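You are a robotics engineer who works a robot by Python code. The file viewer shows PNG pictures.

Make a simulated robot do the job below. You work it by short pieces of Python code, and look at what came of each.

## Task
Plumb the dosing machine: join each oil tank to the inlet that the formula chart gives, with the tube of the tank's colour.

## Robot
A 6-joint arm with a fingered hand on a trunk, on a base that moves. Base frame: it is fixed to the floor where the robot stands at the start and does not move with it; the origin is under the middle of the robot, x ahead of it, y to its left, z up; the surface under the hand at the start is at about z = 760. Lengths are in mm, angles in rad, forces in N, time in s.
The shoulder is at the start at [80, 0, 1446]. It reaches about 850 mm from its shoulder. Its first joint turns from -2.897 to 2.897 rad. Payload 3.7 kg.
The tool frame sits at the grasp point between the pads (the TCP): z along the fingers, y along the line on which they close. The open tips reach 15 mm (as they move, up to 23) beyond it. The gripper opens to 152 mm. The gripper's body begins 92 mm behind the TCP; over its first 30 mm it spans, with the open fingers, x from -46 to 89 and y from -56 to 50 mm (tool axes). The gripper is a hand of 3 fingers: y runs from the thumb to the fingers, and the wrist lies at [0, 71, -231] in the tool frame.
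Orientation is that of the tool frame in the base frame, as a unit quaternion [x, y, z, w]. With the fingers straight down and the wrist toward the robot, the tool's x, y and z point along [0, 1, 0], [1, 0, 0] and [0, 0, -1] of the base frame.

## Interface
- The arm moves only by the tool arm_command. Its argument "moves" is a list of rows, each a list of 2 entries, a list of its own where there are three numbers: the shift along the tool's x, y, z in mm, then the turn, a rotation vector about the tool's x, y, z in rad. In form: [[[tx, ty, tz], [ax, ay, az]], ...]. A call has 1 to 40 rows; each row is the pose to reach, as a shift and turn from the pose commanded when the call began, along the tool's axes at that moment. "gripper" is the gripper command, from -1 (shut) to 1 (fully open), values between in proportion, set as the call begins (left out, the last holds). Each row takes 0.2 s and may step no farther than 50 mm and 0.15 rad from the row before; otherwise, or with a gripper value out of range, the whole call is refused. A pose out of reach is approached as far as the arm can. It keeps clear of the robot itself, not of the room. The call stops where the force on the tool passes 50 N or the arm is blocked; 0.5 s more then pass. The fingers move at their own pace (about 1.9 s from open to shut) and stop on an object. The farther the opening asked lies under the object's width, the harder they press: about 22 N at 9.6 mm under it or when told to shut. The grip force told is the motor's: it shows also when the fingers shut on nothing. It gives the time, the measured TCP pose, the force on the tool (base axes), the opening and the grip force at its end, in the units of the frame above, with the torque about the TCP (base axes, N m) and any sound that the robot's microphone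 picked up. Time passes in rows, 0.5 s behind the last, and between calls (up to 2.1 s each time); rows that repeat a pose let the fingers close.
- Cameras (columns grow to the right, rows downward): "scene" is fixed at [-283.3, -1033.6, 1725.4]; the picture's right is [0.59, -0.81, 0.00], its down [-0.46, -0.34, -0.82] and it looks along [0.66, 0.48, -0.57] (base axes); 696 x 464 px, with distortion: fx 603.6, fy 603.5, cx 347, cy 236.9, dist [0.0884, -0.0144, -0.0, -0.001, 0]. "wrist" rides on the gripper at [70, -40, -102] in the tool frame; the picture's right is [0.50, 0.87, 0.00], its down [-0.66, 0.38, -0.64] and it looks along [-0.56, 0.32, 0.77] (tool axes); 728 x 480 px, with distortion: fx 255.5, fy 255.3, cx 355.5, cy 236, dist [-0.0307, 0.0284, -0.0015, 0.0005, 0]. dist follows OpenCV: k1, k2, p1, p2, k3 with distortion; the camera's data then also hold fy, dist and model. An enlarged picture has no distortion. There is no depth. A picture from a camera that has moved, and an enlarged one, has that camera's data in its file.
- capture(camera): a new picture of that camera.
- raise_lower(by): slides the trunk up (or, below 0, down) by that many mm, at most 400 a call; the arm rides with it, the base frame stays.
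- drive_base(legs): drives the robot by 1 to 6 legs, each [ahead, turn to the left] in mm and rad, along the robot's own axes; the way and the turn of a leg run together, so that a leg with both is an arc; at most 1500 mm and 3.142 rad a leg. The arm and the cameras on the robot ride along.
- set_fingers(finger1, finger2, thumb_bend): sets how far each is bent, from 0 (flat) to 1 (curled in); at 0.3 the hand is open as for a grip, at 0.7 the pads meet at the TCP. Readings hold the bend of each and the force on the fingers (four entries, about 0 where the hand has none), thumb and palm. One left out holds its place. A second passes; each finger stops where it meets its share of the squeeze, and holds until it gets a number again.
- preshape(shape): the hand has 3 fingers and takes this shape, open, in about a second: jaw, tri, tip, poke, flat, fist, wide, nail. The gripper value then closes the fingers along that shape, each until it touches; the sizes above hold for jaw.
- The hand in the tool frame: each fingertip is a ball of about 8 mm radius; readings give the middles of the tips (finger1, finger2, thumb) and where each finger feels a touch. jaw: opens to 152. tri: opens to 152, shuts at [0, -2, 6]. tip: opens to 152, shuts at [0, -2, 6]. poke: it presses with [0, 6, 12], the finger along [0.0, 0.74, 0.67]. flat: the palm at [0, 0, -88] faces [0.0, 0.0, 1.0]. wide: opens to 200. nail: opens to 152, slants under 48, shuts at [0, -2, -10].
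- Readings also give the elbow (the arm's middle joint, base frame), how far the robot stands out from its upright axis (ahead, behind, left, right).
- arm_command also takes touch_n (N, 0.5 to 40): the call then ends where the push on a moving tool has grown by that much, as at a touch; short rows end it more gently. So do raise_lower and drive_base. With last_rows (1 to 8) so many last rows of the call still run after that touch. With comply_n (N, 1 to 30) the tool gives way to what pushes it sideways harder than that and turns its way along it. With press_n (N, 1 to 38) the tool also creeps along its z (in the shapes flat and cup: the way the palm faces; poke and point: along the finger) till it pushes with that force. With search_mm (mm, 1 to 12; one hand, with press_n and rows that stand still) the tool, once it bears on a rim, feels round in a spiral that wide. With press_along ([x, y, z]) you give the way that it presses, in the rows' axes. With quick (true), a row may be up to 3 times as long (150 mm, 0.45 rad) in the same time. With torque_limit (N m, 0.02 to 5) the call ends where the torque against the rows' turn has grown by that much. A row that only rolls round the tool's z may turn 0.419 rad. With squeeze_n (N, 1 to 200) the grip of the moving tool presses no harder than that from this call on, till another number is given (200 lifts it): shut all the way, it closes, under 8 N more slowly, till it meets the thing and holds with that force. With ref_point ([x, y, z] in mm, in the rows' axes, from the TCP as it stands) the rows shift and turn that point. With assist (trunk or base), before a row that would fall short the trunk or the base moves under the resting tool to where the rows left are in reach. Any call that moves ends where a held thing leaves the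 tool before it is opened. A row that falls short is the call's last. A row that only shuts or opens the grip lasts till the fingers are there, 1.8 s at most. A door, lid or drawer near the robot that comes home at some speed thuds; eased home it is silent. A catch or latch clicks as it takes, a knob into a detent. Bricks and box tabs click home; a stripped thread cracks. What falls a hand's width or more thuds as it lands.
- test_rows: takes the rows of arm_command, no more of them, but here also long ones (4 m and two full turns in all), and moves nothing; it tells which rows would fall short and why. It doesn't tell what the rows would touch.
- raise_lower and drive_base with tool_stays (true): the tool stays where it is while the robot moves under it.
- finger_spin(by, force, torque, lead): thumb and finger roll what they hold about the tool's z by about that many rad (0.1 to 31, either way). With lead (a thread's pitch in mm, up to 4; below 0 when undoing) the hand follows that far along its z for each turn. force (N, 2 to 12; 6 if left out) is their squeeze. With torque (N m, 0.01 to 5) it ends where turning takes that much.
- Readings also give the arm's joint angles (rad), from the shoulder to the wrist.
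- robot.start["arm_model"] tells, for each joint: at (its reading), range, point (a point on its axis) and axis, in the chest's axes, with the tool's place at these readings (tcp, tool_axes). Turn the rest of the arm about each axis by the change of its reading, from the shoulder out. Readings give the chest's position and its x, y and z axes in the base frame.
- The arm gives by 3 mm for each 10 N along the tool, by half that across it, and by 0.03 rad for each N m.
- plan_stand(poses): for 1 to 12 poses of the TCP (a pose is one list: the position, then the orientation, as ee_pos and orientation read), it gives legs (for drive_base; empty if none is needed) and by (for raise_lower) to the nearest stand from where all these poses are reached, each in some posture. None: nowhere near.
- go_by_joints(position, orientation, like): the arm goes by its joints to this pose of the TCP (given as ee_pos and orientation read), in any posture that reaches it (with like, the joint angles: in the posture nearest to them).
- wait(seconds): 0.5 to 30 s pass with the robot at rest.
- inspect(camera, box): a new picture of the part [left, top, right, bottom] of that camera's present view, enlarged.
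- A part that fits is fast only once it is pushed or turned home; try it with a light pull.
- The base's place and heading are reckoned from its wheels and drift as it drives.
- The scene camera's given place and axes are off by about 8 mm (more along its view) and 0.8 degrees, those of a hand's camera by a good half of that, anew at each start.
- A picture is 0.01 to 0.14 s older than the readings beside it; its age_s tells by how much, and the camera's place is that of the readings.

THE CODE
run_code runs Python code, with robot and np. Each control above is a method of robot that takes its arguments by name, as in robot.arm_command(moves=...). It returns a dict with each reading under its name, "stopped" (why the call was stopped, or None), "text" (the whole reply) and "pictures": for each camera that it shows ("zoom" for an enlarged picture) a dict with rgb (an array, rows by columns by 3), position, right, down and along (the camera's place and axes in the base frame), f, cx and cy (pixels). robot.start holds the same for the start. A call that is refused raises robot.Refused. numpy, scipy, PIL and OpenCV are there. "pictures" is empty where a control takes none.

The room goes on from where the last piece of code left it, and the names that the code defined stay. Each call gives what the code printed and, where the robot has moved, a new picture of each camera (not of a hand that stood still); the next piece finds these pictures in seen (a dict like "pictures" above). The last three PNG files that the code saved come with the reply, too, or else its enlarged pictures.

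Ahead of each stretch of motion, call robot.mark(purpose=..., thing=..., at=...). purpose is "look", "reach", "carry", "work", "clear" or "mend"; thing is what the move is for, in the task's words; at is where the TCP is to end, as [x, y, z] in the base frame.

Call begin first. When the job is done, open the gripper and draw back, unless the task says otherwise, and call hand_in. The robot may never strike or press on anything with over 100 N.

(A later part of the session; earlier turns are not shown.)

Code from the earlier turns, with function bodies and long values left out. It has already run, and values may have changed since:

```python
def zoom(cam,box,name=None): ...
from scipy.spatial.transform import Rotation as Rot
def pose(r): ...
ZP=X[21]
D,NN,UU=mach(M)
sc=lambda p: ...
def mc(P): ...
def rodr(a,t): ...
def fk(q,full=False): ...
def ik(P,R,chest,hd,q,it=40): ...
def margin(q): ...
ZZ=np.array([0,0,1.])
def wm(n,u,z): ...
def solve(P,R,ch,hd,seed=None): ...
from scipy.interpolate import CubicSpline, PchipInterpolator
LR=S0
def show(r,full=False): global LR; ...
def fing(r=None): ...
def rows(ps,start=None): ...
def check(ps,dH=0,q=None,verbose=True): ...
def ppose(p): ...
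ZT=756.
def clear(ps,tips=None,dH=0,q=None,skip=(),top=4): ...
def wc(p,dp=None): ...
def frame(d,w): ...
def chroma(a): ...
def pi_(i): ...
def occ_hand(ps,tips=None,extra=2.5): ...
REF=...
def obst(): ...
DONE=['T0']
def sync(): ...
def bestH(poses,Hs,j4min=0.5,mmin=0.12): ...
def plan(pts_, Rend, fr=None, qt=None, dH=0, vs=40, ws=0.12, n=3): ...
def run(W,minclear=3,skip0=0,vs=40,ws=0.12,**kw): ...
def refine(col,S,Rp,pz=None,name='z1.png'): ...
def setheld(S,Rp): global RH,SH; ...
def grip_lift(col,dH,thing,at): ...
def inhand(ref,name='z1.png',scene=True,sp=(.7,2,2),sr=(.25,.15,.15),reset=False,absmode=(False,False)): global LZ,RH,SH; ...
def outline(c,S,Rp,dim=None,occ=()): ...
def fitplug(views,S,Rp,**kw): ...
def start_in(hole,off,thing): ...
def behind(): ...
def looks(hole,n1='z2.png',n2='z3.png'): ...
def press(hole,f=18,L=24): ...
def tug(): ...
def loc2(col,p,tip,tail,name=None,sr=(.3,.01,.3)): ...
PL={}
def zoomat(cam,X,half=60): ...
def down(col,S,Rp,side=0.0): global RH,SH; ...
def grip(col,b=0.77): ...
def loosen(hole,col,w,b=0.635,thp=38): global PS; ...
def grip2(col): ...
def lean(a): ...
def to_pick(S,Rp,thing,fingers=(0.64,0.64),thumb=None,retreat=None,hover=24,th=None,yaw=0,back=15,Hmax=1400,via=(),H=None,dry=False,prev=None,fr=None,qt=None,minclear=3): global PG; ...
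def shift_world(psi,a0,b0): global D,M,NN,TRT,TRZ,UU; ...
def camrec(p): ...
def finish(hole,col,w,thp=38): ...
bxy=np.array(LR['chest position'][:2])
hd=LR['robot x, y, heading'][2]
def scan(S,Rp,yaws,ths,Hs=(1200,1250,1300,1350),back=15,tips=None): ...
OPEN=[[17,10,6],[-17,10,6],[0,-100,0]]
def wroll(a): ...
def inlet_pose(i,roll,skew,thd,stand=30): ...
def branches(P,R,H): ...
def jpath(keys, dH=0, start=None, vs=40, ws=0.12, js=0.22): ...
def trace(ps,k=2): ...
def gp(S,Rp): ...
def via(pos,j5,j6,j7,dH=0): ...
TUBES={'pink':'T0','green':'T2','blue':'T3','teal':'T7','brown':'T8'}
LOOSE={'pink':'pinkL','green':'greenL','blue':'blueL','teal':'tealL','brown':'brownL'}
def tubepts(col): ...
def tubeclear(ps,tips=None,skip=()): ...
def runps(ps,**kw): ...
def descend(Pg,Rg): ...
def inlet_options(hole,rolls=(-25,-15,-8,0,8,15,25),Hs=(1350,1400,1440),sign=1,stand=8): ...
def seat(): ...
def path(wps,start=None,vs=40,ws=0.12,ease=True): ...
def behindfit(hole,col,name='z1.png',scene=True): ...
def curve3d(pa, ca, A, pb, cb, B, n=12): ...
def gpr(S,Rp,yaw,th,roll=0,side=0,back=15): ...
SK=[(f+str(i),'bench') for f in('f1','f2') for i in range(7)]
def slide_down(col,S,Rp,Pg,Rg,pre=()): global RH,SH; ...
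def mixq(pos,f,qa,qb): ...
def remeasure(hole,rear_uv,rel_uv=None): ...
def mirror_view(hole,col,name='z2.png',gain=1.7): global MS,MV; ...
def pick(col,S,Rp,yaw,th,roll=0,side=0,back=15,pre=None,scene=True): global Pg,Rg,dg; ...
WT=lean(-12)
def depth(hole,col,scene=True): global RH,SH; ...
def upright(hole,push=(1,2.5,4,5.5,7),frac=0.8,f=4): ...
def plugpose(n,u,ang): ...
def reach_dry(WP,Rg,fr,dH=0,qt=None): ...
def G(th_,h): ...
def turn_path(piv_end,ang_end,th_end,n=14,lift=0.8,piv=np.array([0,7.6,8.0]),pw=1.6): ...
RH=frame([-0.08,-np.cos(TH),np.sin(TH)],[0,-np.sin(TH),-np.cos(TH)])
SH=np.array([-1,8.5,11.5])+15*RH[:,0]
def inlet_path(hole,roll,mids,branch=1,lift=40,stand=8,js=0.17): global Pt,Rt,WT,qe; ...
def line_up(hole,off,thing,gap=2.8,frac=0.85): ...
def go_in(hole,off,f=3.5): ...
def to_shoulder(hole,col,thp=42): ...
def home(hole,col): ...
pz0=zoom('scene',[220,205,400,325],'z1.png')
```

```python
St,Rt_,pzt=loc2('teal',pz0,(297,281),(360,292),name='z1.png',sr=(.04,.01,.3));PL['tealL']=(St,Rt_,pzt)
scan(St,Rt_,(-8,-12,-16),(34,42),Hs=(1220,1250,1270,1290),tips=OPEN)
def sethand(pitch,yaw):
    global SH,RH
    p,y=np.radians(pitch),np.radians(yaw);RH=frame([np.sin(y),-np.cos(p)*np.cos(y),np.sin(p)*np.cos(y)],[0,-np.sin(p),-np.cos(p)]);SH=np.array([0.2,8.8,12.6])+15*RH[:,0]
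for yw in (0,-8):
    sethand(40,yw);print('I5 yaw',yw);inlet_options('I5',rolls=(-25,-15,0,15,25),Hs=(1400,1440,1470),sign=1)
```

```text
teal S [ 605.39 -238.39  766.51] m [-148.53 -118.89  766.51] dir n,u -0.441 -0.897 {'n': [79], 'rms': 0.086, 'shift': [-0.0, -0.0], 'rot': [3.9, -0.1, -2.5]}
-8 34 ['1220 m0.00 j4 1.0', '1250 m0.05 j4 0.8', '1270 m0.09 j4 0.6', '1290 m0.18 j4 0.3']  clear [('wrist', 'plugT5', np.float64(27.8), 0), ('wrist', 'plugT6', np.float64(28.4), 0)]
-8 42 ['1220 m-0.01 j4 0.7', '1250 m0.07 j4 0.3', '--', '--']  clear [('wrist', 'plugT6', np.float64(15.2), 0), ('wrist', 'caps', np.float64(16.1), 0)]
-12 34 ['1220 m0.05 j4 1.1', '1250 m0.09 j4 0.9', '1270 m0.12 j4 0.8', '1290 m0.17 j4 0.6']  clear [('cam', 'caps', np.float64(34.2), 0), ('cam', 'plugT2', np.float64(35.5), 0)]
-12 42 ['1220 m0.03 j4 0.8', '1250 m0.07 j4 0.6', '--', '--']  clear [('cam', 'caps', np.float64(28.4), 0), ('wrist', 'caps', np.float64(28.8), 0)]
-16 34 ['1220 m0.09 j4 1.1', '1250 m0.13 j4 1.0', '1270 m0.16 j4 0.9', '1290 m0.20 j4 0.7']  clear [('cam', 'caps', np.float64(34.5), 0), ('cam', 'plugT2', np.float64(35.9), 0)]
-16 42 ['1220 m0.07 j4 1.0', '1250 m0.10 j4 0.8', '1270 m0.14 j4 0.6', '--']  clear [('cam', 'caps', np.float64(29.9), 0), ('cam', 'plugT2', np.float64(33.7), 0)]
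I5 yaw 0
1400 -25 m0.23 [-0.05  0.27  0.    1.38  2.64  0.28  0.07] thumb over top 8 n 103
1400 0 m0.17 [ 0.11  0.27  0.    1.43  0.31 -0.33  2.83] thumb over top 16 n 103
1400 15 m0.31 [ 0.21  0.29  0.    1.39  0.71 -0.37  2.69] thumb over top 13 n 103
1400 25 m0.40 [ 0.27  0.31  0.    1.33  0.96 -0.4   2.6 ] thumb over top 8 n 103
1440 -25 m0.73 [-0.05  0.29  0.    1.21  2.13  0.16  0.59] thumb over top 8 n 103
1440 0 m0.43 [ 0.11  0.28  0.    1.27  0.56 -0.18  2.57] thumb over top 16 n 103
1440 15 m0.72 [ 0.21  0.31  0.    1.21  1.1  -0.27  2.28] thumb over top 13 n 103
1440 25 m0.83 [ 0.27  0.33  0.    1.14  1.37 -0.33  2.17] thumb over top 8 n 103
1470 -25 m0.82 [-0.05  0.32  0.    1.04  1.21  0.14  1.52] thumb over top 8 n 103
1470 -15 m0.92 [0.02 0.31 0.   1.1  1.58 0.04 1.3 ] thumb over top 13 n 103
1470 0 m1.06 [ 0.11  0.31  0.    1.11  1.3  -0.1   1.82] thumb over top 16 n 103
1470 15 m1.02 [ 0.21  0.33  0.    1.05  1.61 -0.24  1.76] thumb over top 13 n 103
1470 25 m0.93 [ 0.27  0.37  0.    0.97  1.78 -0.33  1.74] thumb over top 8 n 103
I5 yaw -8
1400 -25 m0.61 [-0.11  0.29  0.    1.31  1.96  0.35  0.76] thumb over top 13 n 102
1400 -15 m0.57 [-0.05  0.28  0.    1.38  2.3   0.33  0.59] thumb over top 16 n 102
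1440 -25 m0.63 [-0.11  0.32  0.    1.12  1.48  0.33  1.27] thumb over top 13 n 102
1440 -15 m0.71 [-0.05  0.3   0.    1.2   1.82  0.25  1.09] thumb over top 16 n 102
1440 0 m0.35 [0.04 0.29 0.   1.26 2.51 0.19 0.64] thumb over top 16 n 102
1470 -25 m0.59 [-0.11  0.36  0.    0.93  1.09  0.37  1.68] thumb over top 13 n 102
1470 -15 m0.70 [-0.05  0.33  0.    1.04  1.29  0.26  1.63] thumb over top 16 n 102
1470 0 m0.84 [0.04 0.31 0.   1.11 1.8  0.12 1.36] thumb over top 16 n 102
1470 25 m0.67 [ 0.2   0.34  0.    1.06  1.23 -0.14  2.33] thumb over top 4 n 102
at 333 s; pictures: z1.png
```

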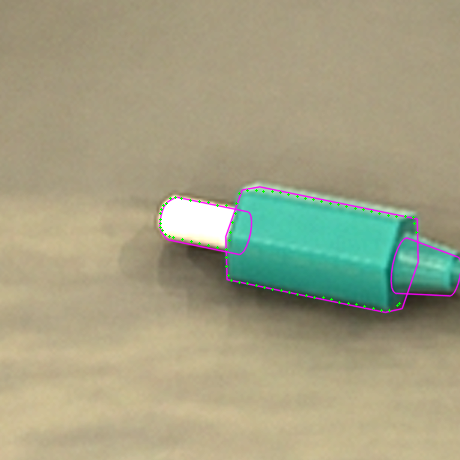

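```python
St,Rt_,inf=fitplug([(pzt,sc(pzt))],St+0.4*NN,frame(-0.5*NN-0.866*UU,ZZ),sp=(3,3,.05),sr=(.03,.01,.2),ref=REF['teal'],name='z1.png',ranges=(1.5,1,.7,.6),absmode=[True]);print(mc(St),Rt_[:,0]@NN,Rt_[:,0]@UU,pi_(inf))
PL['tealL']=(St,Rt_,pzt)
scan(St,Rt_,(-4,-8),(10,18,26),Hs=(1280,1300,1320,1340),tips=OPEN)
for n_,u_,an in [(-150,-118,0),(-150,-118,10),(-165,-112,10)]:
    print('end',n_,an);scan(*plugpose(n_,u_,an),(0,),(44,),Hs=(1280,1300,1320,1340),tips=OPEN)
```

```text
[-148.37 -119.    766.51] -0.4367803575521568 -0.8995676796590508 {'n': [79], 'rms': 0.085, 'shift': [0.0, -0.0], 'rot': [1.8, -0.1, -4.1]}
-4 10 ['1280 m0.11 j4 1.1', '1300 m0.17 j4 1.1', '1320 m0.23 j4 1.0', '1340 m0.29 j4 0.8']  clear [('th6', 'bench', np.float64(27.0), 0), ('th5', 'bench', np.float64(32.7), 0)]
-4 18 ['1280 m0.10 j4 1.0', '1300 m0.15 j4 0.9', '1320 m0.22 j4 0.7', '1340 m0.30 j4 0.5']  clear [('th6', 'bench', np.float64(41.5), 0), ('th5', 'bench', np.float64(46.3), 0)]
-4 26 ['1280 m0.09 j4 0.8', '1300 m0.16 j4 0.6', '--', '--']  clear [('wrist', 'plugT5', np.float64(35.6), 0), ('cam', 'caps', np.float64(41.3), 0)]
-8 10 ['1280 m0.15 j4 1.2', '1300 m0.20 j4 1.1', '1320 m0.26 j4 1.0', '1340 m0.32 j4 0.9']  clear [('th6', 'bench', np.float64(27.0), 0), ('th5', 'bench', np.float64(32.7), 0)]
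-8 18 ['1280 m0.14 j4 1.1', '1300 m0.19 j4 1.0', '1320 m0.24 j4 0.8', '1340 m0.31 j4 0.7']  clear [('th6', 'bench', np.float64(41.5), 0), ('cam', 'caps', np.float64(44.8), 0)]
-8 26 ['1280 m0.12 j4 0.9', '1300 m0.18 j4 0.7', '1320 m0.25 j4 0.5', '--']  clear [('cam', 'caps', np.float64(39.9), 0), ('cam', 'plugT2', np.float64(44.4), 0)]
end -150 0
0 44 ['1280 m0.23 j4 0.9', '1300 m0.25 j4 0.7', '1320 m0.29 j4 0.4', '--']  clear [('cam', 'caps', np.float64(42.7), 0), ('cam', 'tanks', np.float64(45.8), 0)]
end -150 10
0 44 ['1280 m0.37 j4 1.1', '1300 m0.38 j4 1.0', '1320 m0.40 j4 0.9', '1340 m0.41 j4 0.7']  clear [('cam', 'caps', np.float64(53.8), 0), ('body', 'bench', np.float64(54.4), 0)]
end -165 10
0 44 ['1280 m0.34 j4 1.2', '1300 m0.35 j4 1.1', '1320 m0.37 j4 1.0', '1340 m0.38 j4 0.8']  clear [('body', 'bench', np.float64(54.4), 0), ('cam', 'caps', np.float64(68.5), 0)]
at 333 s; pictures: z1.png
```

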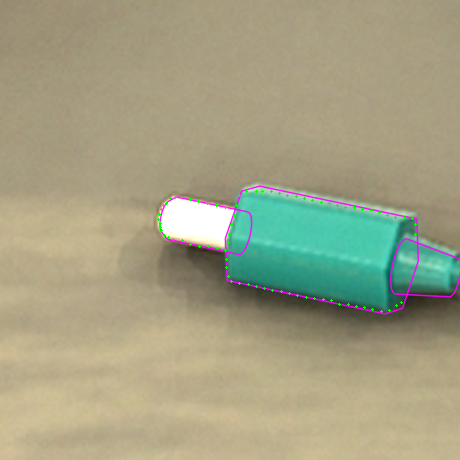

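```python
scan(St,Rt_,(0,-4),(0.01,4,8),Hs=(1360,1375,1391),tips=OPEN)
for n_,u_,an in [(-150,-118,20),(-150,-118,30),(-165,-112,25),(-170,-110,30)]:
    print('end',n_,an);scan(*plugpose(n_,u_,an),(0,),(44,),Hs=(1360,1375,1391),tips=OPEN)
```

```text
0 0.01 ['1360 m0.37 j4 0.9', '1375 m0.43 j4 0.7', '1391 m0.52 j4 0.6']  clear [('th6', 'bench', np.float64(8.1), 0), ('th5', 'bench', np.float64(14.8), 0)]
0 4 ['1360 m0.36 j4 0.8', '1375 m0.43 j4 0.6', '1391 m0.36 j4 0.4']  clear [('th6', 'bench', np.float64(15.7), 0), ('th5', 'bench', np.float64(22.0), 0)]
0 8 ['1360 m0.36 j4 0.7', '1375 m0.42 j4 0.5', '--']  clear [('th6', 'bench', np.float64(23.3), 0), ('th5', 'bench', np.float64(29.2), 0)]
-4 0.01 ['1360 m0.40 j4 0.9', '1375 m0.46 j4 0.8', '1391 m0.54 j4 0.6']  clear [('th6', 'bench', np.float64(8.1), 0), ('th5', 'bench', np.float64(14.8), 0)]
-4 4 ['1360 m0.38 j4 0.8', '1375 m0.45 j4 0.7', '1391 m0.48 j4 0.5']  clear [('th6', 'bench', np.float64(15.7), 0), ('th5', 'bench', np.float64(22.0), 0)]
-4 8 ['1360 m0.38 j4 0.7', '1375 m0.45 j4 0.6', '--']  clear [('th6', 'bench', np.float64(23.3), 0), ('th5', 'bench', np.float64(29.2), 0)]
end -150 20
0 44 ['1360 m0.57 j4 0.8', '1375 m0.57 j4 0.6', '--']  clear [('body', 'bench', np.float64(54.4), 0), ('cam', 'caps', np.float64(66.9), 0)]
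end -150 30
0 44 ['1360 m0.75 j4 1.0', '1375 m0.74 j4 0.9', '1391 m0.72 j4 0.8']  clear [('body', 'bench', np.float64(54.4), 0), ('cam', 'tanks', np.float64(81.3), 0)]
end -165 25
0 44 ['1360 m0.62 j4 1.0', '1375 m0.63 j4 0.9', '1391 m0.63 j4 0.7']  clear [('body', 'bench', np.float64(54.4), 0), ('th6', 'bench', np.float64(81.5), 0)]
end -170 30
0 44 ['1360 m0.71 j4 1.1', '1375 m0.71 j4 1.0', '1391 m0.70 j4 0.9']  clear [('body', 'bench', np.float64(54.4), 0), ('th6', 'bench', np.float64(81.5), 0)]
at 333 s; pictures: none, as the robot has not moved
```

```python
TPo=[[17,10,6],[-17,10,6],[0,-107,-5]]
def from_inlet(Pg,Rg,mids,hover=24,js=0.18,dH=0,qg=None):
    P,R=sync();qs_=np.array(LR['joint angles']);Hc=LR['chest position'][2]
    if qg is None: qg=solve(Pg+[0,0,hover-dH],Rg,np.r_[bxy,Hc],hd)
    keys=[(P-12*NN+[0,0,34],R,qs_)]+[mixq(wm(n_,u_,ZT+h_),f,qs_,qg) for n_,u_,h_,f in mids]+([(Pg+[0,0,hover+36],Rg,qg)] if dH>-30 else [])+[(Pg+[0,0,hover-dH],Rg,qg)]
    ps,qs=jpath(keys,js=js);trace(ps,1);c=clear(ps[1:],tips=TPo);tubeclear(ps[3:],tips=TPo);print(robot.test_rows(moves=rows(ps))['text'].split('\n')[0])
    return ps,c
Pg,Rg,dg=gpr(St,Rt_,0,1,0,0,15)
LOOSE['blue']='blueL'
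Sb,Rb,pzb=loc2('blue',pz0,(131,190),(195,196),name='z1.png',sr=(.04,.01,.3));PL['blueL']=(Sb,Rb,pzb)
ps,c=from_inlet(Pg,Rg,[(-100,-65,205,0.42)])
```

```text
blue S [617.89 -78.86 766.51] m [-159.77 -278.51  766.51] dir n,u -0.584 -0.812 {'n': [77], 'rms': 0.071, 'shift': [-0.0, -0.0], 'rot': [1.2, -0.1, 0.6]}
jpath rows 26 margin 0.25 end [-0.1   0.55  0.    0.8   0.67 -1.62  1.18]
[[23, -45, 187], [11, -44, 212], [-4, -25, 223], [-18, -13, 230], [-34, -9, 233], [-50, -14, 233], [-66, -24, 227], [-81, -38, 219], [-95, -55, 209], [-103, -74, 202], [-109, -93, 195], [-113, -111, 187], [-118, -127, 176], [-122, -139, 165], [-125, -149, 152], [-129, -156, 140], [-132, -159, 127], [-134, -159, 116], [-136, -155, 106], [-137, -149, 98], [-138, -142, 92], [-139, -132, 88], [-141, -122, 84], [-147, -113, 74], [-146, -114, 51], [-146, -114, 40], [-146, -114, 40]]
  clear [('f26', 'plugI3', np.float64(18.4), 0), ('f16', 'plugI3', np.float64(23.6), 0), ('f25', 'plugI3', np.float64(25.3), 0), ('f26', 'bench', np.float64(26.1), 24)]
  tubes [(29, 'teal', 'f16', 22), (35, 'blue', 'f12', 22), (61, 'green', 'cam', 22)]
would fall short: row 6, 7, 8, 9, 10 (row 6: the arm can't take that pose from this posture; short by 13.0 mm and 0.087 rad; another posture of the arm reaches the last pose; with assist the robot looks for a place from which the rows are in reach)
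at 333 s; pictures: scene, wrist, z1.png
```

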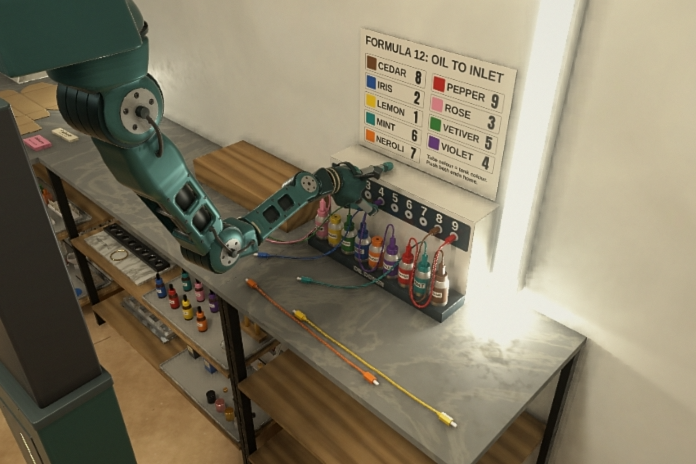

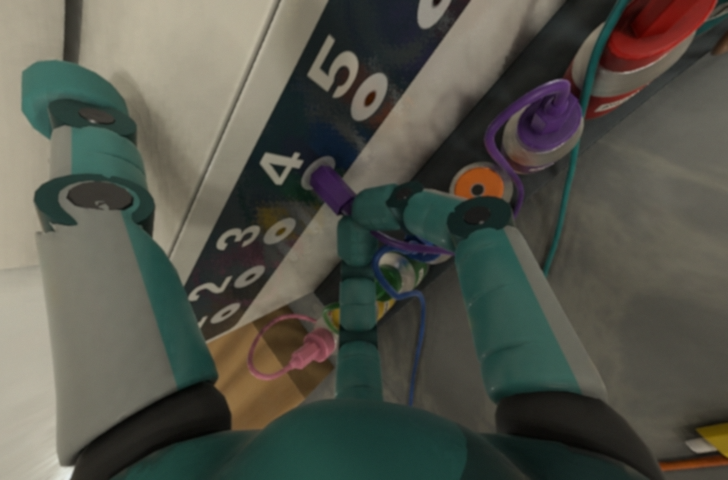

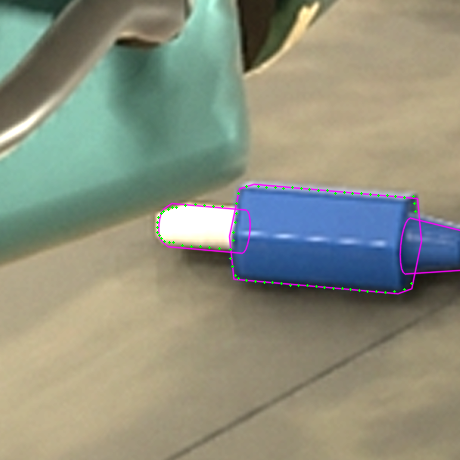

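```python
def wpath(WP,fr,qe,vs=40,ws=0.12,js=0.2,phase=0.0,ease_end=True):
    # TCP runs through WP; wrist joints blend from now to qe (share fr at each point); last point reached with qe
    P,R=pose(LR);ch=np.array(LR['chest position']);hd_=LR['robot x, y, heading'][2];Rz=rodr(ZZ,hd_)
    qa,_=ik(P,R,ch,hd_,np.array(LR['joint angles']));Ps=np.array([P]+list(WP));fr=np.r_[0,fr];dw=np.abs(qe-qa)[4:].max()
    t=np.r_[0,np.cumsum(np.maximum(np.maximum(np.linalg.norm(np.diff(Ps,axis=0),axis=1)/vs,np.abs(np.diff(fr))*dw/0.14),0.5))]
    fp=PchipInterpolator(t,Ps);ff=PchipInterpolator(t,fr);s=np.linspace(0,t[-1],90)
    Q=np.array([mixq(fp(x),float(ff(x)),qa,qe) for x in s]);FF=[fk(q) for q in Q];pp=np.array([a for a,_ in FF]);rr=Rot.from_matrix(np.array([b for _,b in FF]))
    dl=np.linalg.norm(np.diff(pp,axis=0),axis=1);L=np.cumsum(dl);v=np.minimum(vs,np.minimum(6+0.5*(L[-1]-L),16+0.8*L))
    c=np.r_[0,np.cumsum(np.maximum.reduce([dl/v,(rr[1:]*rr[:-1].inv()).magnitude()/ws,np.abs(np.diff(Q,axis=0)).max(1)/js])+1e-9)]
    n=int(np.ceil(c[-1]));cs=np.arange(1,n+1)/n*c[-1];cs[:-1]=np.clip(cs[:-1]+phase*np.sin(np.pi*np.arange(1,n)/n)**0.3,0,c[-1])
    qs=PchipInterpolator(c,Q)(cs);ps=[(ch+Rz@fk(q)[0],Rz@fk(q)[1]) for q in qs]
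    return ps,qs
def wplan(WP,fr,qe,tips=None,skip0=1,**kw):
    for ph in (0,0.25,-0.25,0.45,-0.45):
        ps,qs=wpath(WP,fr,qe,phase=ph,**kw);k=np.abs(qs[:,5]).argmin()
        try: tx=robot.test_rows(moves=rows(ps))['text'].split('\n')[0]
        except robot.Refused as e: tx=str(e)
        print('phase',ph,'rows',len(ps),'j6 near 0',qs[max(0,k-1):k+2,5].round(2),'margin %.2f'%min(margin(q) for q in qs),tx[:90])
        if tx.startswith('every'):
            trace(ps,1);c=clear(ps[skip0:],tips=tips,top=4);return ps,c
    return None,None
P,R=sync();qg=solve(Pg+[0,0,24],Rg,np.r_[bxy,LR['chest position'][2]],hd)
WP=[P-12*NN+[0,0,30],wm(-70,-60,ZT+215),wm(-135,-100,ZT+135),Pg+[0,0,24]];FR=[0.02,0.3,0.75,1]
ps,c=wplan(WP,FR,qg,tips=TPo);tubeclear(ps[3:],tips=TPo)
```

```text
phase 0 rows 22 j6 near 0 [ 0.07 -0.05 -0.18] margin 0.38 would fall short: row 4 (row 4: joint 4 at its end (1 is at the shoulder); short by 7.0 mm
phase 0.25 rows 22 j6 near 0 [ 0.16  0.04 -0.08] margin 0.38 would fall short: row 4, 5, 6, 7, 8, 9, 10, 11, 12, 13, 14, 15, 16, 17, 18, 19, 20, 21, 22
phase -0.25 rows 22 j6 near 0 [ 0.09 -0.03 -0.15] margin 0.38 would fall short: row 4, 5, 6, 7, 8 (row 4: the arm can't take that pose from this posture
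phase 0.45 rows 22 j6 near 0 [ 0.14  0.02 -0.1 ] margin 0.38 would fall short: row 4, 5, 6 (row 4: the arm can't take that pose from this posture; shor
phase -0.45 rows 22 j6 near 0 [ 0.11 -0.01 -0.13] margin 0.38 every row is in reach
[[20, -45, 193], [2, -46, 209], [-18, -49, 212], [-36, -52, 214], [-53, -55, 215], [-68, -59, 215], [-80, -64, 213], [-92, -70, 208], [-102, -75, 199], [-111, -81, 187], [-119, -87, 175], [-126, -92, 162], [-131, -96, 149], [-135, -100, 137], [-138, -103, 124], [-140, -105, 109], [-142, -108, 94], [-144, -110, 80], [-145, -111, 66], [-146, -113, 54], [-146, -113, 45], [-146, -114, 40], [-146, -114, 40]]
  clear [('f26', 'plugI3', np.float64(23.9), 0), ('f26', 'bench', np.float64(25.9), 20), ('f16', 'plugI3', np.float64(26.4), 0), ('f16', 'bench', np.float64(26.6), 20)]
  tubes [(20, 'blue', 'f26', 0), (29, 'teal', 'f26', 18), (52, 'green', 'f26', 0)]
at 333 s; pictures: scene, wrist
```

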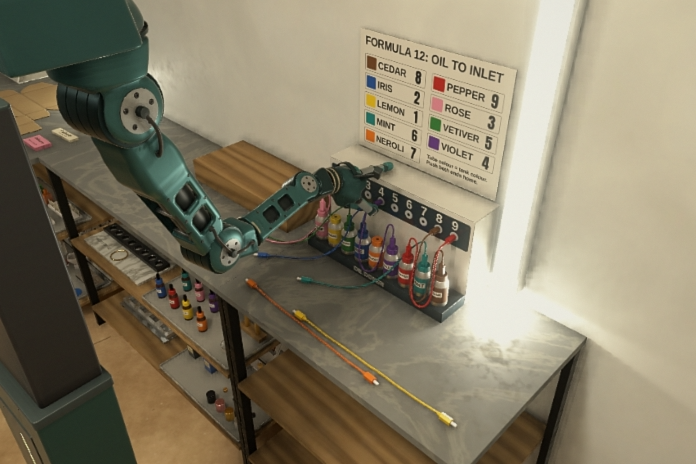

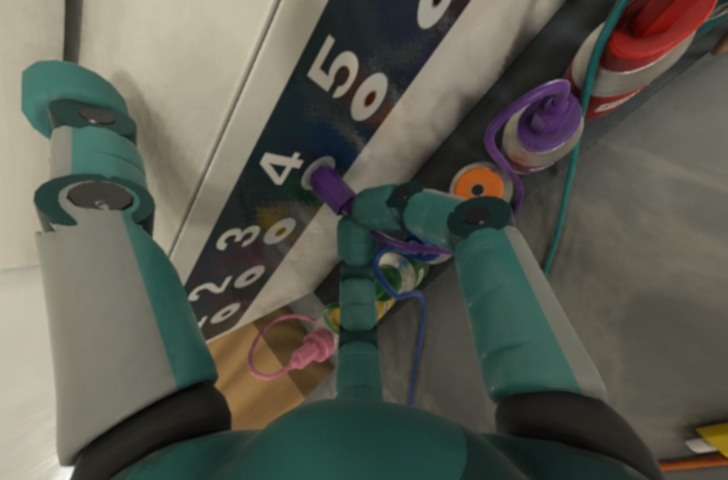

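```python
robot.mark(purpose='clear',thing='violet tube plug in inlet 4',at=WP[0].tolist())
show(robot.set_fingers(finger1=0.64,finger2=0.64))
P,R=sync();WP[0]=P-12*NN+[0,0,30]
ps,c=wplan(WP,FR,qg,tips=TPo)
if ps and c>8:
    robot.mark(purpose='reach',thing='teal tube free plug',at=Pg.tolist())
    runps(ps);fing();S2,R2=refine('teal',St,Rt_,None);print(mc(S2),R2[:,0]@NN)
```

```text
t 334.5 stop None pos [763.2, -337.6, 934.5] F [-0.3, 0.1, -0.1] T [0.03, -0.01, 0.02] H 1391.3 q [-0.175, 0.283, 0.0, 1.37, 2.396, 0.314, 0.576]
phase 0 rows 22 j6 near 0 [ 0.06 -0.06 -0.18] margin 0.38 every row is in reach
[[14, -45, 201], [-8, -46, 209], [-27, -49, 212], [-44, -53, 214], [-60, -57, 215], [-73, -61, 215], [-85, -67, 211], [-96, -72, 204], [-106, -78, 193], [-115, -84, 182], [-122, -89, 169], [-128, -94, 156], [-133, -98, 143], [-136, -101, 131], [-139, -104, 118], [-141, -106, 103], [-143, -108, 89], [-144, -110, 74], [-145, -112, 62], [-146, -113, 51], [-146, -114, 43], [-146, -114, 41], [-146, -114, 41]]
  clear [('f26', 'bench', np.float64(26.2), 20), ('f16', 'bench', np.float64(26.9), 20), ('f25', 'bench', np.float64(30.9), 20), ('f15', 'bench', np.float64(31.8), 20)]
t 339.6 stop None pos [606.9, -243.5, 799.8] F [-1.1, 0.1, -0.5] T [-0.03, 0.01, 0.02] H 1392.0 q [-0.103, 0.529, 0.0, 0.855, 0.668, -1.63, 1.182]
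  bend [0.64, 0.64, 0.27] ff [0.1, 0.0, 0.1, 0.1, 0.1, 0.0] tips [[16.8, 10.5, 6.5], [-17.3, 10.8, 5.7], [0.1, -106.5, -6.3]] w 103.1 gf 0.0
refined by [ 0.19 -2.18  0.02] {'n': [66], 'rms': 0.054, 'shift': [-0.0, -0.0], 'rot': [-0.1, 0.0, 1.5]}
[-147.86 -116.87  766.53] -0.46060039858425406
at 340 s; pictures: scene, wrist, z1.png
```

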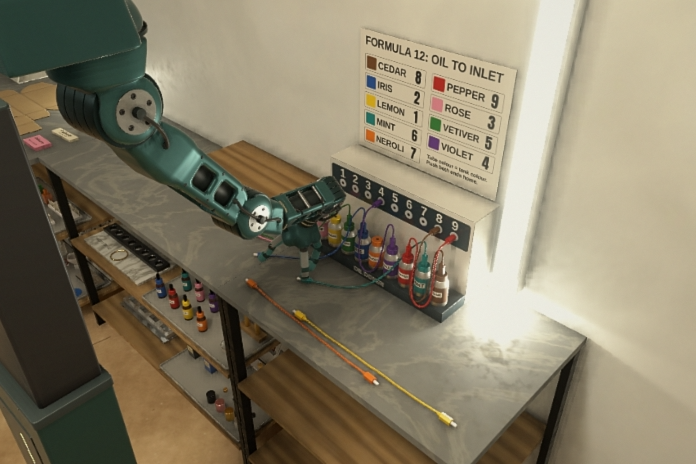

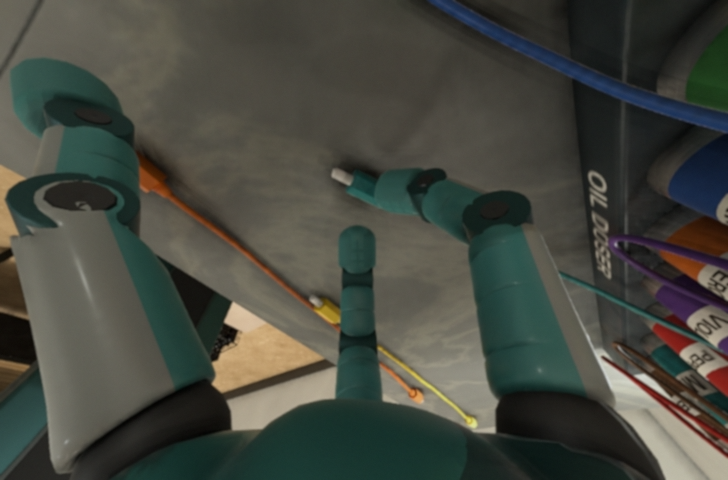

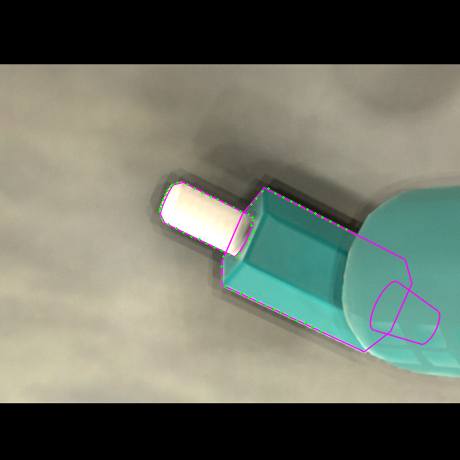

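```python
def steep_pick(col,S,Rp,yaw,th,hs=(17,10,5,2.5,1.2,0.8)):
    global SH,RH,Pg,Rg,dg
    Pg,Rg,dg=gpr(S,Rp,yaw,th,0,0,15);sync()
    ps=[(Pg+[0,0,z],Rg) for z in hs];ok,q=check(ps);clear(ps,skip=SK);assert ok
    show(robot.arm_command(moves=rows(ps),touch_n=3));print('  z over plan %.1f'%(LR['ee_pos'][2]-Pg[2]),LR['finger forces'])
    LZ=zoom('wrist',[315,150,445,270]);Pc,Rc=ppose(LZ)
    S3,R3,inf=fitplug([(LZ,wc(LZ))],S,Rp,sp=(3,3,1),sr=(.1,.02,.1),occ=occ_hand((Pc,Rc),extra=0.5),ref=REF[col],name='z2.png')
    SH,RH=Rc.T@(S3-Pc),Rc.T@R3;mid=SH-15*RH[:,0];print('between fingers: mid',mid,'dir',RH[:,0],pi_(inf))
    if abs(mid[0])<3.5 and mid[2]<13:
        show(robot.set_fingers(finger1=0.695,finger2=0.695));fing();inhand(REF[col],name='z3.png',scene=False);seat();return True
if steep_pick('teal',S2,R2,1,1):
    ps=turn_path(wm(-155,-100,0),27,45,n=12,lift=0.5);ok,q=check(ps);clear(ps,skip=SK);tubeclear(ps,skip=['teal'])
    print(max(Rot.from_matrix(b[1]@a[1].T).magnitude() for a,b in zip(ps[:-1],ps[1:])))
```

```text
rows 6 ok True margin 0.41 maxstep 0.15 min|j6| 1.50 elbow z 1128 end [-0.1   0.65  0.    0.52  0.66 -1.5   1.02]
  clear [('th6', 'bench', np.float64(17.2), 5), ('th5', 'bench', np.float64(22.5), 5), ('th4', 'bench', np.float64(30.2), 5), ('th3', 'bench', np.float64(43.9), 5)]
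t 341.3 stop None pos [607.5, -245.3, 774.7] F [-0.3, -0.1, 0.5] T [0.01, -0.04, 0.02] H 1392.0 q [-0.101, 0.654, 0.0, 0.508, 0.66, -1.496, 1.025]
  > touch: [[13.1, 12.9, 16.4], -, -]
  z over plan -1.6 [0.5, 0.0, 0.0, 0.1, 0.1, 0.0]
between fingers: mid [1.24 9.18 9.08] dir [ 0.03 -1.    0.01] {'n': [71], 'rms': 0.064, 'shift': [0.0, -0.0], 'rot': [-0.8, -0.2, -0.9]}
t 342.4 stop None pos [608.6, -245.7, 779.3] F [-1.9, -1.5, 6.6] T [-0.06, -0.04, -0.01] H 1392.3 q [-0.099, 0.654, 0.0, 0.52, 0.658, -1.504, 1.031]
  > touch: [[8.5, 7.7, 12.8], [-7.7, 7.4, 11.9], -]
  bend [0.65, 0.66, 0.27] ff [10.2, 8.5, 0.1, 0.0, 0.1, 0.0] tips [[12.6, 8.0, 9.5], [-11.4, 6.6, 9.1], [0.1, -106.5, -6.3]] w 101.0 gf 9.1
inhand mid [ 1.37  7.67 12.22] tip [  2.09 -19.32  12.4 ] pitch 0.4 yaw 1.5 {'n': [59], 'rms': 0.049, 'shift': [-0.0, 0.0], 'rot': [0.8, -0.5, 0.2]}
pinch 14.7 behind the shoulder, 2.9 off the axis
turn -55 deg, lean from 1
rows 12 ok True margin 0.51 maxstep 0.12 min|j6| 1.34 elbow z 1078 end [ 0.27  0.31  0.    0.63  1.63 -1.35  0.95]
  clear [('th6', 'bench', np.float64(21.2), 0), ('th5', 'bench', np.float64(26.4), 0), ('th4', 'bench', np.float64(34.1), 0), ('cam', 'caps', np.float64(44.0), 5)]
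  tubes [(17, 'blue', 'cam', 6), (36, 'green', 'cam', 4), (67, 'pink', 'cam', 0)]
0.13549717651775944
at 342 s; pictures: scene, wrist, z2.png, z3.png
```

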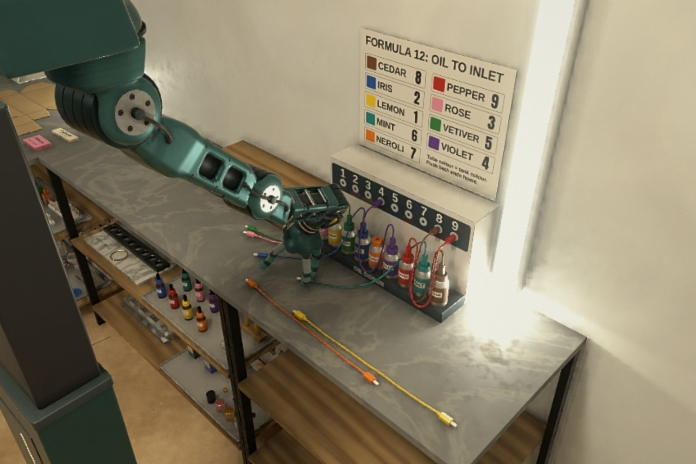

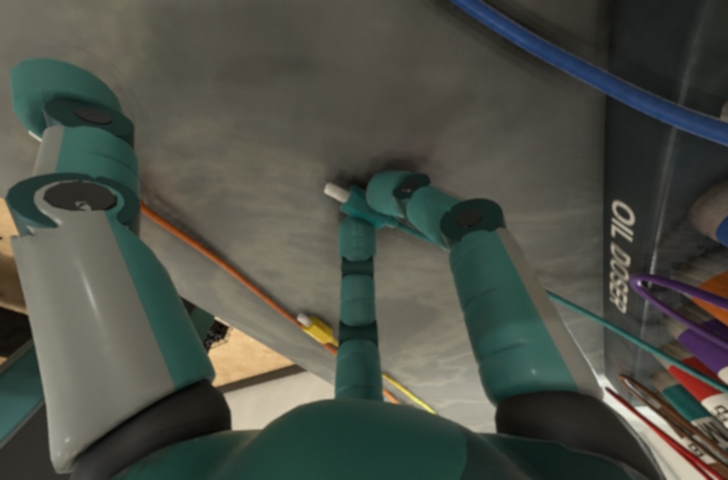

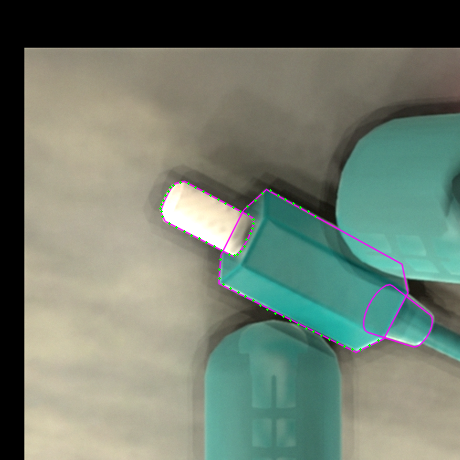

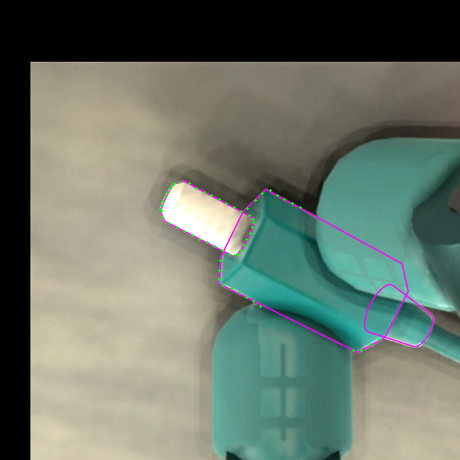

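```python
def do_turn(col,piv_end,ang,th_=45,n=12,up=2.0,thing=None):
    global SH,RH
    ps=turn_path(piv_end,ang,th_,n=n,lift=1.2);ps=[(p+[0,0,up],r) for p,r in ps];ok,q=check(ps);assert ok
    robot.mark(purpose='work',thing=(thing or col+' tube free plug')+' (turn it for the grip)',at=ps[-1][0].tolist())
    runps(ps);fing()
    show(robot.set_fingers(finger1=0.8,finger2=0.8));fing()
    sethand(th_-2,0);inhand(REF[col],name='z3.png',scene=False,sr=(.3,.3,.2));inhand(REF[col],name='z3.png',scene=False);return seat()
do_turn('teal',wm(-155,-100,0),27)
inlet_options('I5',rolls=(-25,-20,-15,0,10,15,20),Hs=(LR['chest position'][2],1430),sign=1)
```

```text
turn -55 deg, lean from 1
rows 12 ok True margin 0.49 maxstep 0.12 min|j6| 1.34 elbow z 1077 end [ 0.27  0.3   0.    0.66  1.62 -1.35  0.96]
t 345.3 stop None pos [595.3, -255.8, 781.8] F [-0.5, 0.1, 1.3] T [-0.01, 0.04, 0.04] H 1390.1 q [0.271, 0.304, 0.0, 0.642, 1.625, -1.349, 0.948]
  > touch: [[3.9, 6.2, 8.6], [-8.1, 8.7, 13.1], -]
  bend [0.69, 0.67, 0.27] ff [4.6, 4.8, 0.1, 0.0, 0.0, 0.0] tips [[8.2, 4.7, 6.8], [-10.7, 7.3, 5.2], [0.1, -106.5, -6.3]] w 97.2 gf 4.7
t 346.2 stop None pos [595.1, -255.8, 781.9] F [-0.2, -0.5, 1.1] T [-0.03, -0.02, 0.0] H 1390.1 q [0.272, 0.304, 0.0, 0.642, 1.625, -1.349, 0.948]
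  > touch: [[3.4, 7.0, 10.5], [-6.7, 8.9, 13.1], -]
  bend [0.7, 0.68, 0.27] ff [7.9, 8.2, 0.0, 0.0, 0.0, 0.0] tips [[8.3, 3.8, 6.2], [-10.9, 6.1, 5.9], [0.1, -106.5, -6.3]] w 97.2 gf 7.7
inhand mid [ 0.1   8.09 10.52] tip [ -4.   -12.88  27.03] pitch 38.2 yaw -8.7 {'n': [39], 'rms': 0.047, 'shift': [0.0, -0.0], 'rot': [-2.3, -4.9, 8.6]}
inhand mid [-0.98  8.57 12.22] tip [ -4.82 -12.58  28.56] pitch 37.7 yaw -8.2 {'n': [38], 'rms': 0.039, 'shift': [-0.0, 0.0], 'rot': [-1.9, -0.5, -0.6]}
pinch 15.9 behind the shoulder, 7.1 off the axis
1390.1 -25 m0.55 [-0.12  0.31  0.    1.35  2.13  0.41  0.58] thumb over top 12 n 104
1390.1 -20 m0.55 [-0.09  0.3   0.    1.39  2.29  0.41  0.51] thumb over top 14 n 104
1390.1 -15 m0.43 [-0.06  0.3   0.    1.42  2.44  0.41  0.44] thumb over top 15 n 104
1430 -25 m0.61 [-0.12  0.32  0.    1.17  1.76  0.35  0.98] thumb over top 12 n 104
1430 -20 m0.63 [-0.09  0.31  0.    1.22  1.93  0.33  0.88] thumb over top 14 n 104
1430 -15 m0.65 [-0.06  0.31  0.    1.25  2.12  0.31  0.78] thumb over top 15 n 104
1430 0 m0.15 [0.04 0.3  0.   1.31 2.71 0.28 0.43] thumb over top 15 n 104
at 346 s; pictures: scene, wrist, z3.png
```

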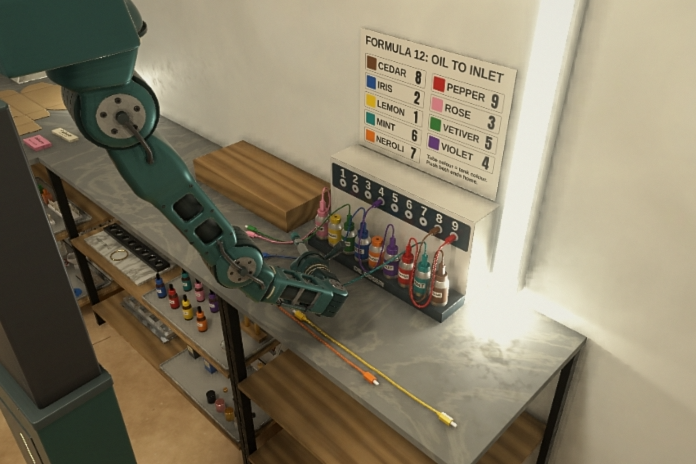

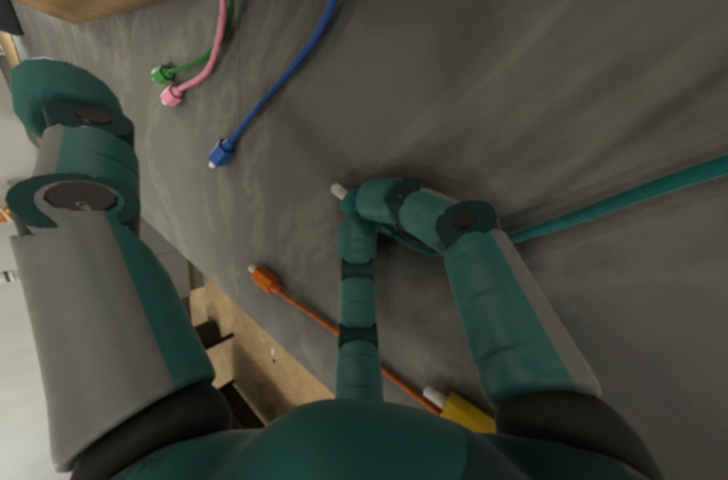

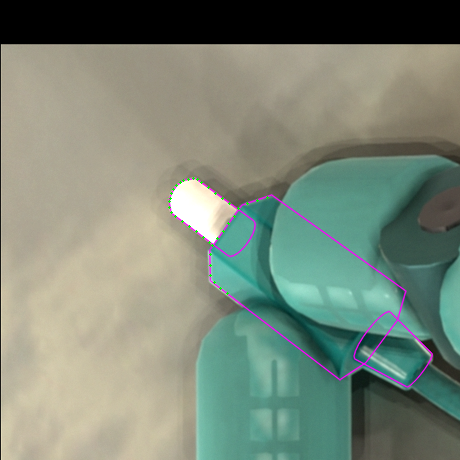

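```python
robot.mark(purpose='mend',thing='teal tube free plug',at=LR['ee_pos'])
Pc,Rc=sync();Sg=Pc+Rc@SH;Rgs=Rc@RH
show(robot.set_fingers(finger1=0.64,finger2=0.64))
LZ=zoom('wrist',[315,150,445,270]);Pc,Rc=ppose(LZ);Sg[2]=ZP
S3,R3,inf=fitplug([(LZ,wc(LZ))],Sg,frame(Rgs[:,0]*[1,1,0],ZZ),sp=(3,3,1),sr=(.1,.02,.25),occ=occ_hand((Pc,Rc),extra=0.5),ref=REF['teal'],name='z2.png')
SH,RH=Rc.T@(S3-Pc),Rc.T@R3;print('mid',SH-15*RH[:,0],'dir',RH[:,0],pi_(inf),mc(S3),np.degrees(np.arcsin(R3[:,0]@NN)))
scan(S3,R3,(-4,-7,-10),(41,44),Hs=(LR['chest position'][2],),tips=OPEN)
```

```text
t 347.1 stop None pos [595.2, -255.7, 781.7] F [-1.2, -0.4, 0.4] T [0.02, 0.0, 0.02] H 1390.1 q [0.271, 0.304, 0.0, 0.641, 1.625, -1.349, 0.946]
mid [-0.86 10.63  9.48] dir [-0.51 -0.61  0.61] {'n': [49], 'rms': 0.065, 'shift': [0.0, -0.0], 'rot': [-0.7, -0.5, 22.3]} [-158.77 -114.78  766.94] -3.687318599054585
-4 41 ['--']
-4 44 ['--']
-7 41 ['--']
-7 44 ['--']
-10 41 ['--']
-10 44 ['--']
at 347 s; pictures: scene, wrist, z2.png
```

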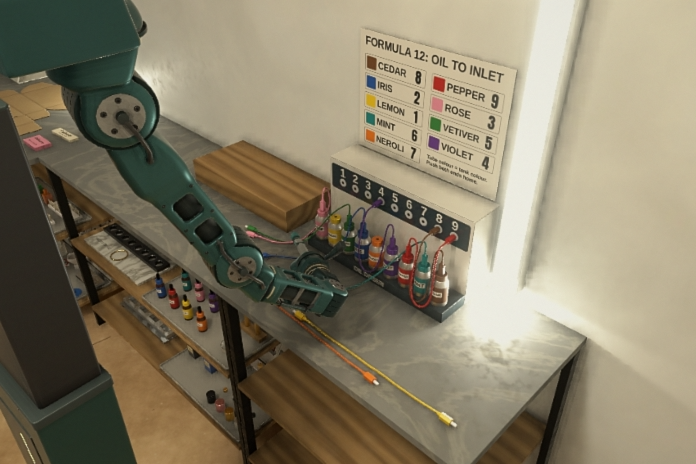

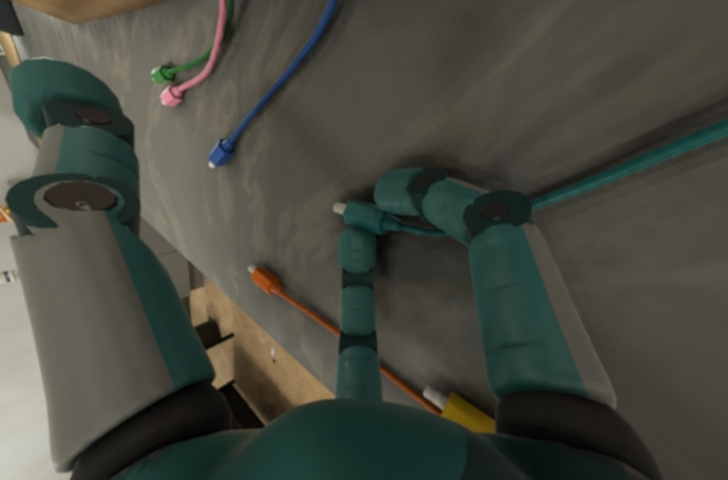

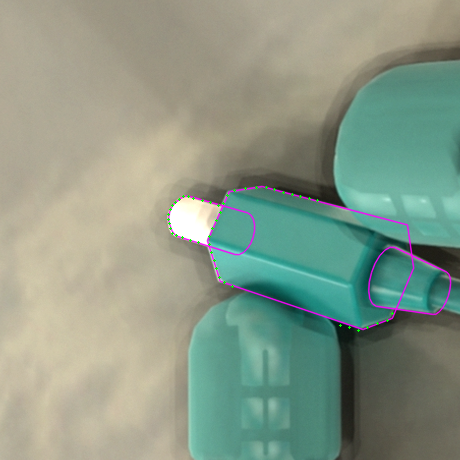

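```python
Pg,Rg,dg=gpr(*plugpose(-158,-115,-5),0,42,0,0,15);dH=1280-LR['chest position'][2]
P,R=sync();W=plan([P+[0,0,22],Pg+[0,0,22-dH]],Rg,[0.03,1]);ps=path(W);ok,q=check(ps);tubeclear(ps,skip=['teal'])
check([(Pg,Rg)],dH=dH,q=q);clear([(Pg+[0,0,22],Rg),(Pg,Rg)],dH=dH,q=q,skip=SK)
run(W,skip0=2);show(robot.raise_lower(by=round(dH)))
c1=zoomat('wrist',S3-3*R3[:,0],61);Pc,Rc=ppose(c1)
S2,R2,inf=fitplug([(c1,wc(c1))],S3,R3,sp=(4,4,.3),sr=(.05,.01,.3),occ=occ_hand((Pc,Rc),extra=0.5),ref=REF['teal'],name='z1.png',ranges=(5,3.5,2.5,1.5,1,.7,.6))
print(mc(S2),np.degrees(np.arcsin(R2[:,0]@NN)),pi_(inf))
```

```text
rows 7 ok True margin 0.14 maxstep 0.21 min|j6| 1.37 elbow z 1065 end [ 0.25  0.47  0.    0.98  1.39 -1.87  1.4 ]
  tubes [(77, 'blue', 'f12', 6), (94, 'green', 'th6', 0), (115, 'pink', 'th6', 0)]
rows 1 ok True margin 0.16 maxstep 0.14 min|j6| 1.84 elbow z 997 end [ 0.25  0.5   0.    0.84  1.36 -1.84  1.29]
  clear [('cam', 'caps', np.float64(46.5), 1), ('cam', 'tanks', np.float64(49.5), 1), ('cam', 'plugT3', np.float64(51.1), 1), ('cam', 'plugT2', np.float64(53.8), 1)]
rows 7 ok True margin 0.14 maxstep 0.21 min|j6| 1.37 elbow z 1065 end [ 0.25  0.47  0.    0.98  1.39 -1.87  1.4 ]
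  clear [('f25', 'bench', np.float64(89.2), 0), ('f26', 'bench', np.float64(89.7), 0), ('f15', 'bench', np.float64(89.9), 0)]
t 349.0 stop None pos [595.2, -254.7, 913.0] F [0.4, 0.7, 0.4] T [-0.01, 0.0, 0.02] H 1390.1 q [0.237, 0.469, 0.0, 0.979, 1.388, -1.859, 1.396]
t 350.9 stop None pos [594.1, -253.5, 801.7] F [-0.4, 0.3, 0.5] T [-0.02, 0.0, 0.01] H 1282.0 q [0.239, 0.468, 0.0, 0.979, 1.389, -1.859, 1.396]
[-161.35 -113.52  766.91] -15.386965168456616 {'n': [45], 'rms': 0.064, 'shift': [-0.0, -0.0], 'rot': [0.2, -0.2, 11.7]}
at 351 s; pictures: scene, wrist, z1.png
```

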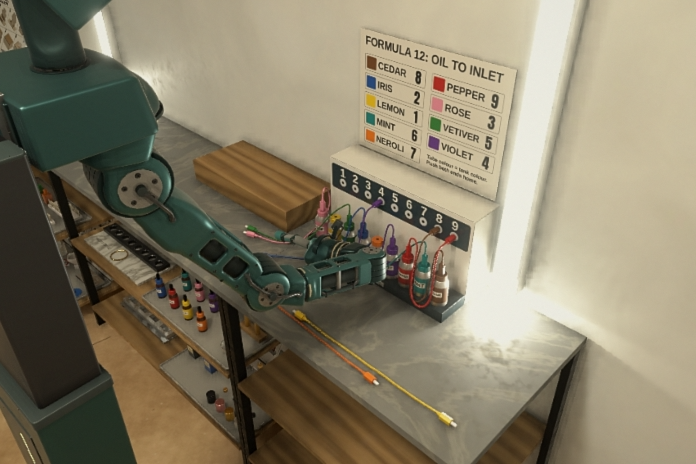

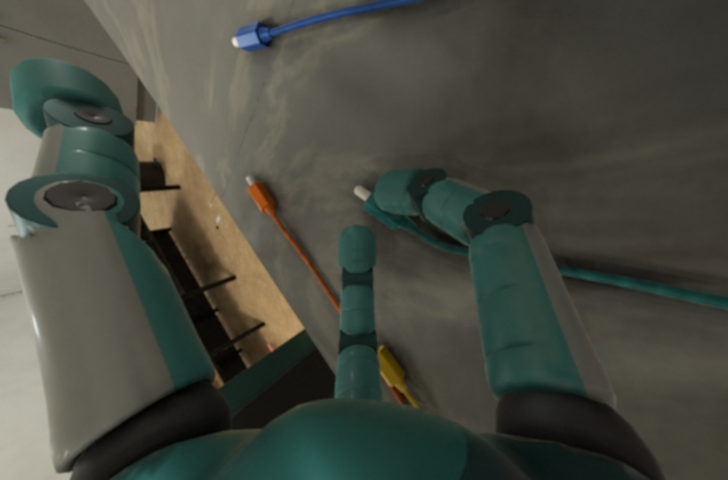

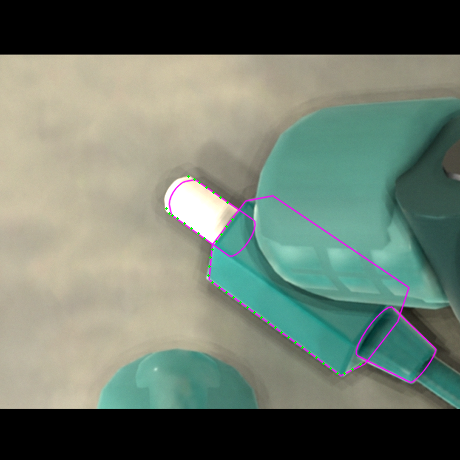

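```python
scan(S2,R2,(-3,-5),(41,),Hs=(LR['chest position'][2],),tips=OPEN)
pick('teal',S2+0.6*R2[:,0],R2,-5,41,scene=False)
```

```text
-3 41 ['1282 m0.10 j4 0.6']  clear [('cam', 'caps', np.float64(44.4), 0), ('cam', 'tanks', np.float64(48.1), 0)]
-5 41 ['1282 m0.12 j4 0.7']  clear [('cam', 'caps', np.float64(45.1), 0), ('cam', 'tanks', np.float64(48.7), 0)]
rows 8 ok True margin 0.10 maxstep 0.11 min|j6| 1.88 elbow z 1002 end [ 0.22  0.6   0.    0.65  1.29 -1.88  1.17]
t 353.2 stop stopped in row 8: the force on the tool changed by as much as was asked; the commanded pose now lies on the row's line, as far along as the tool got pos [593.3, -255.1, 780.5] F [-0.2, 0.8, 2.4] T [-0.03, -0.01, 0.01] H 1282.1 q [0.218, 0.586, 0.0, 0.696, 1.297, -1.894, 1.211]
  > touch: [[12.8, 13.4, 16.7], [-14.2, 13.8, 16.3], -]
  z over plan 0.0 [1.8, 0.6, 0.0, 0.0, 0.0, 0.0]
between fingers: mid [0.32 9.47 9.41] dir [-0.07 -0.77  0.64] {'n': [50], 'rms': 0.067, 'shift': [0.0, -0.0], 'rot': [-0.8, -0.9, -0.6]}
t 354.3 stop None pos [593.0, -255.5, 781.0] F [-1.7, -0.7, 3.8] T [0.0, -0.02, 0.0] H 1281.1 q [0.22, 0.586, 0.0, 0.698, 1.297, -1.895, 1.215]
  > touch: [[10.4, 9.6, 13.0], [-4.9, 8.2, 9.9], -]
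  bend [0.65, 0.67, 0.27] ff [10.4, 6.0, 0.0, 0.0, 0.1, 0.0] tips [[13.3, 8.1, 7.2], [-10.3, 6.3, 8.5], [0.1, -106.5, -6.3]] w 101.4 gf 8.5
t 355.2 stop None pos [593.6, -255.2, 780.3] F [-0.1, -0.8, 2.4] T [0.0, -0.04, -0.04] H 1281.0 q [0.218, 0.586, 0.0, 0.696, 1.295, -1.894, 1.211]
  > touch: [[8.3, 9.2, 10.1], [-6.2, 7.6, 10.1], -]
  bend [0.66, 0.67, 0.27] ff [9.7, 9.2, 0.0, 0.0, 0.0, 0.0] tips [[13.1, 8.2, 8.2], [-11.4, 5.7, 8.5], [0.1, -106.5, -6.3]] w 100.8 gf 9.8
inhand mid [ 0.82  8.7  13.8 ] tip [  2.07 -12.12  30.95] pitch 39.5 yaw 2.6 {'n': [44], 'rms': 0.045, 'shift': [-0.0, 0.0], 'rot': [2.3, -0.1, -6.8]}
pinch 17.1 behind the shoulder, 5.3 off the axis
at 355 s; pictures: scene, wrist, z2.png, z3.png
```

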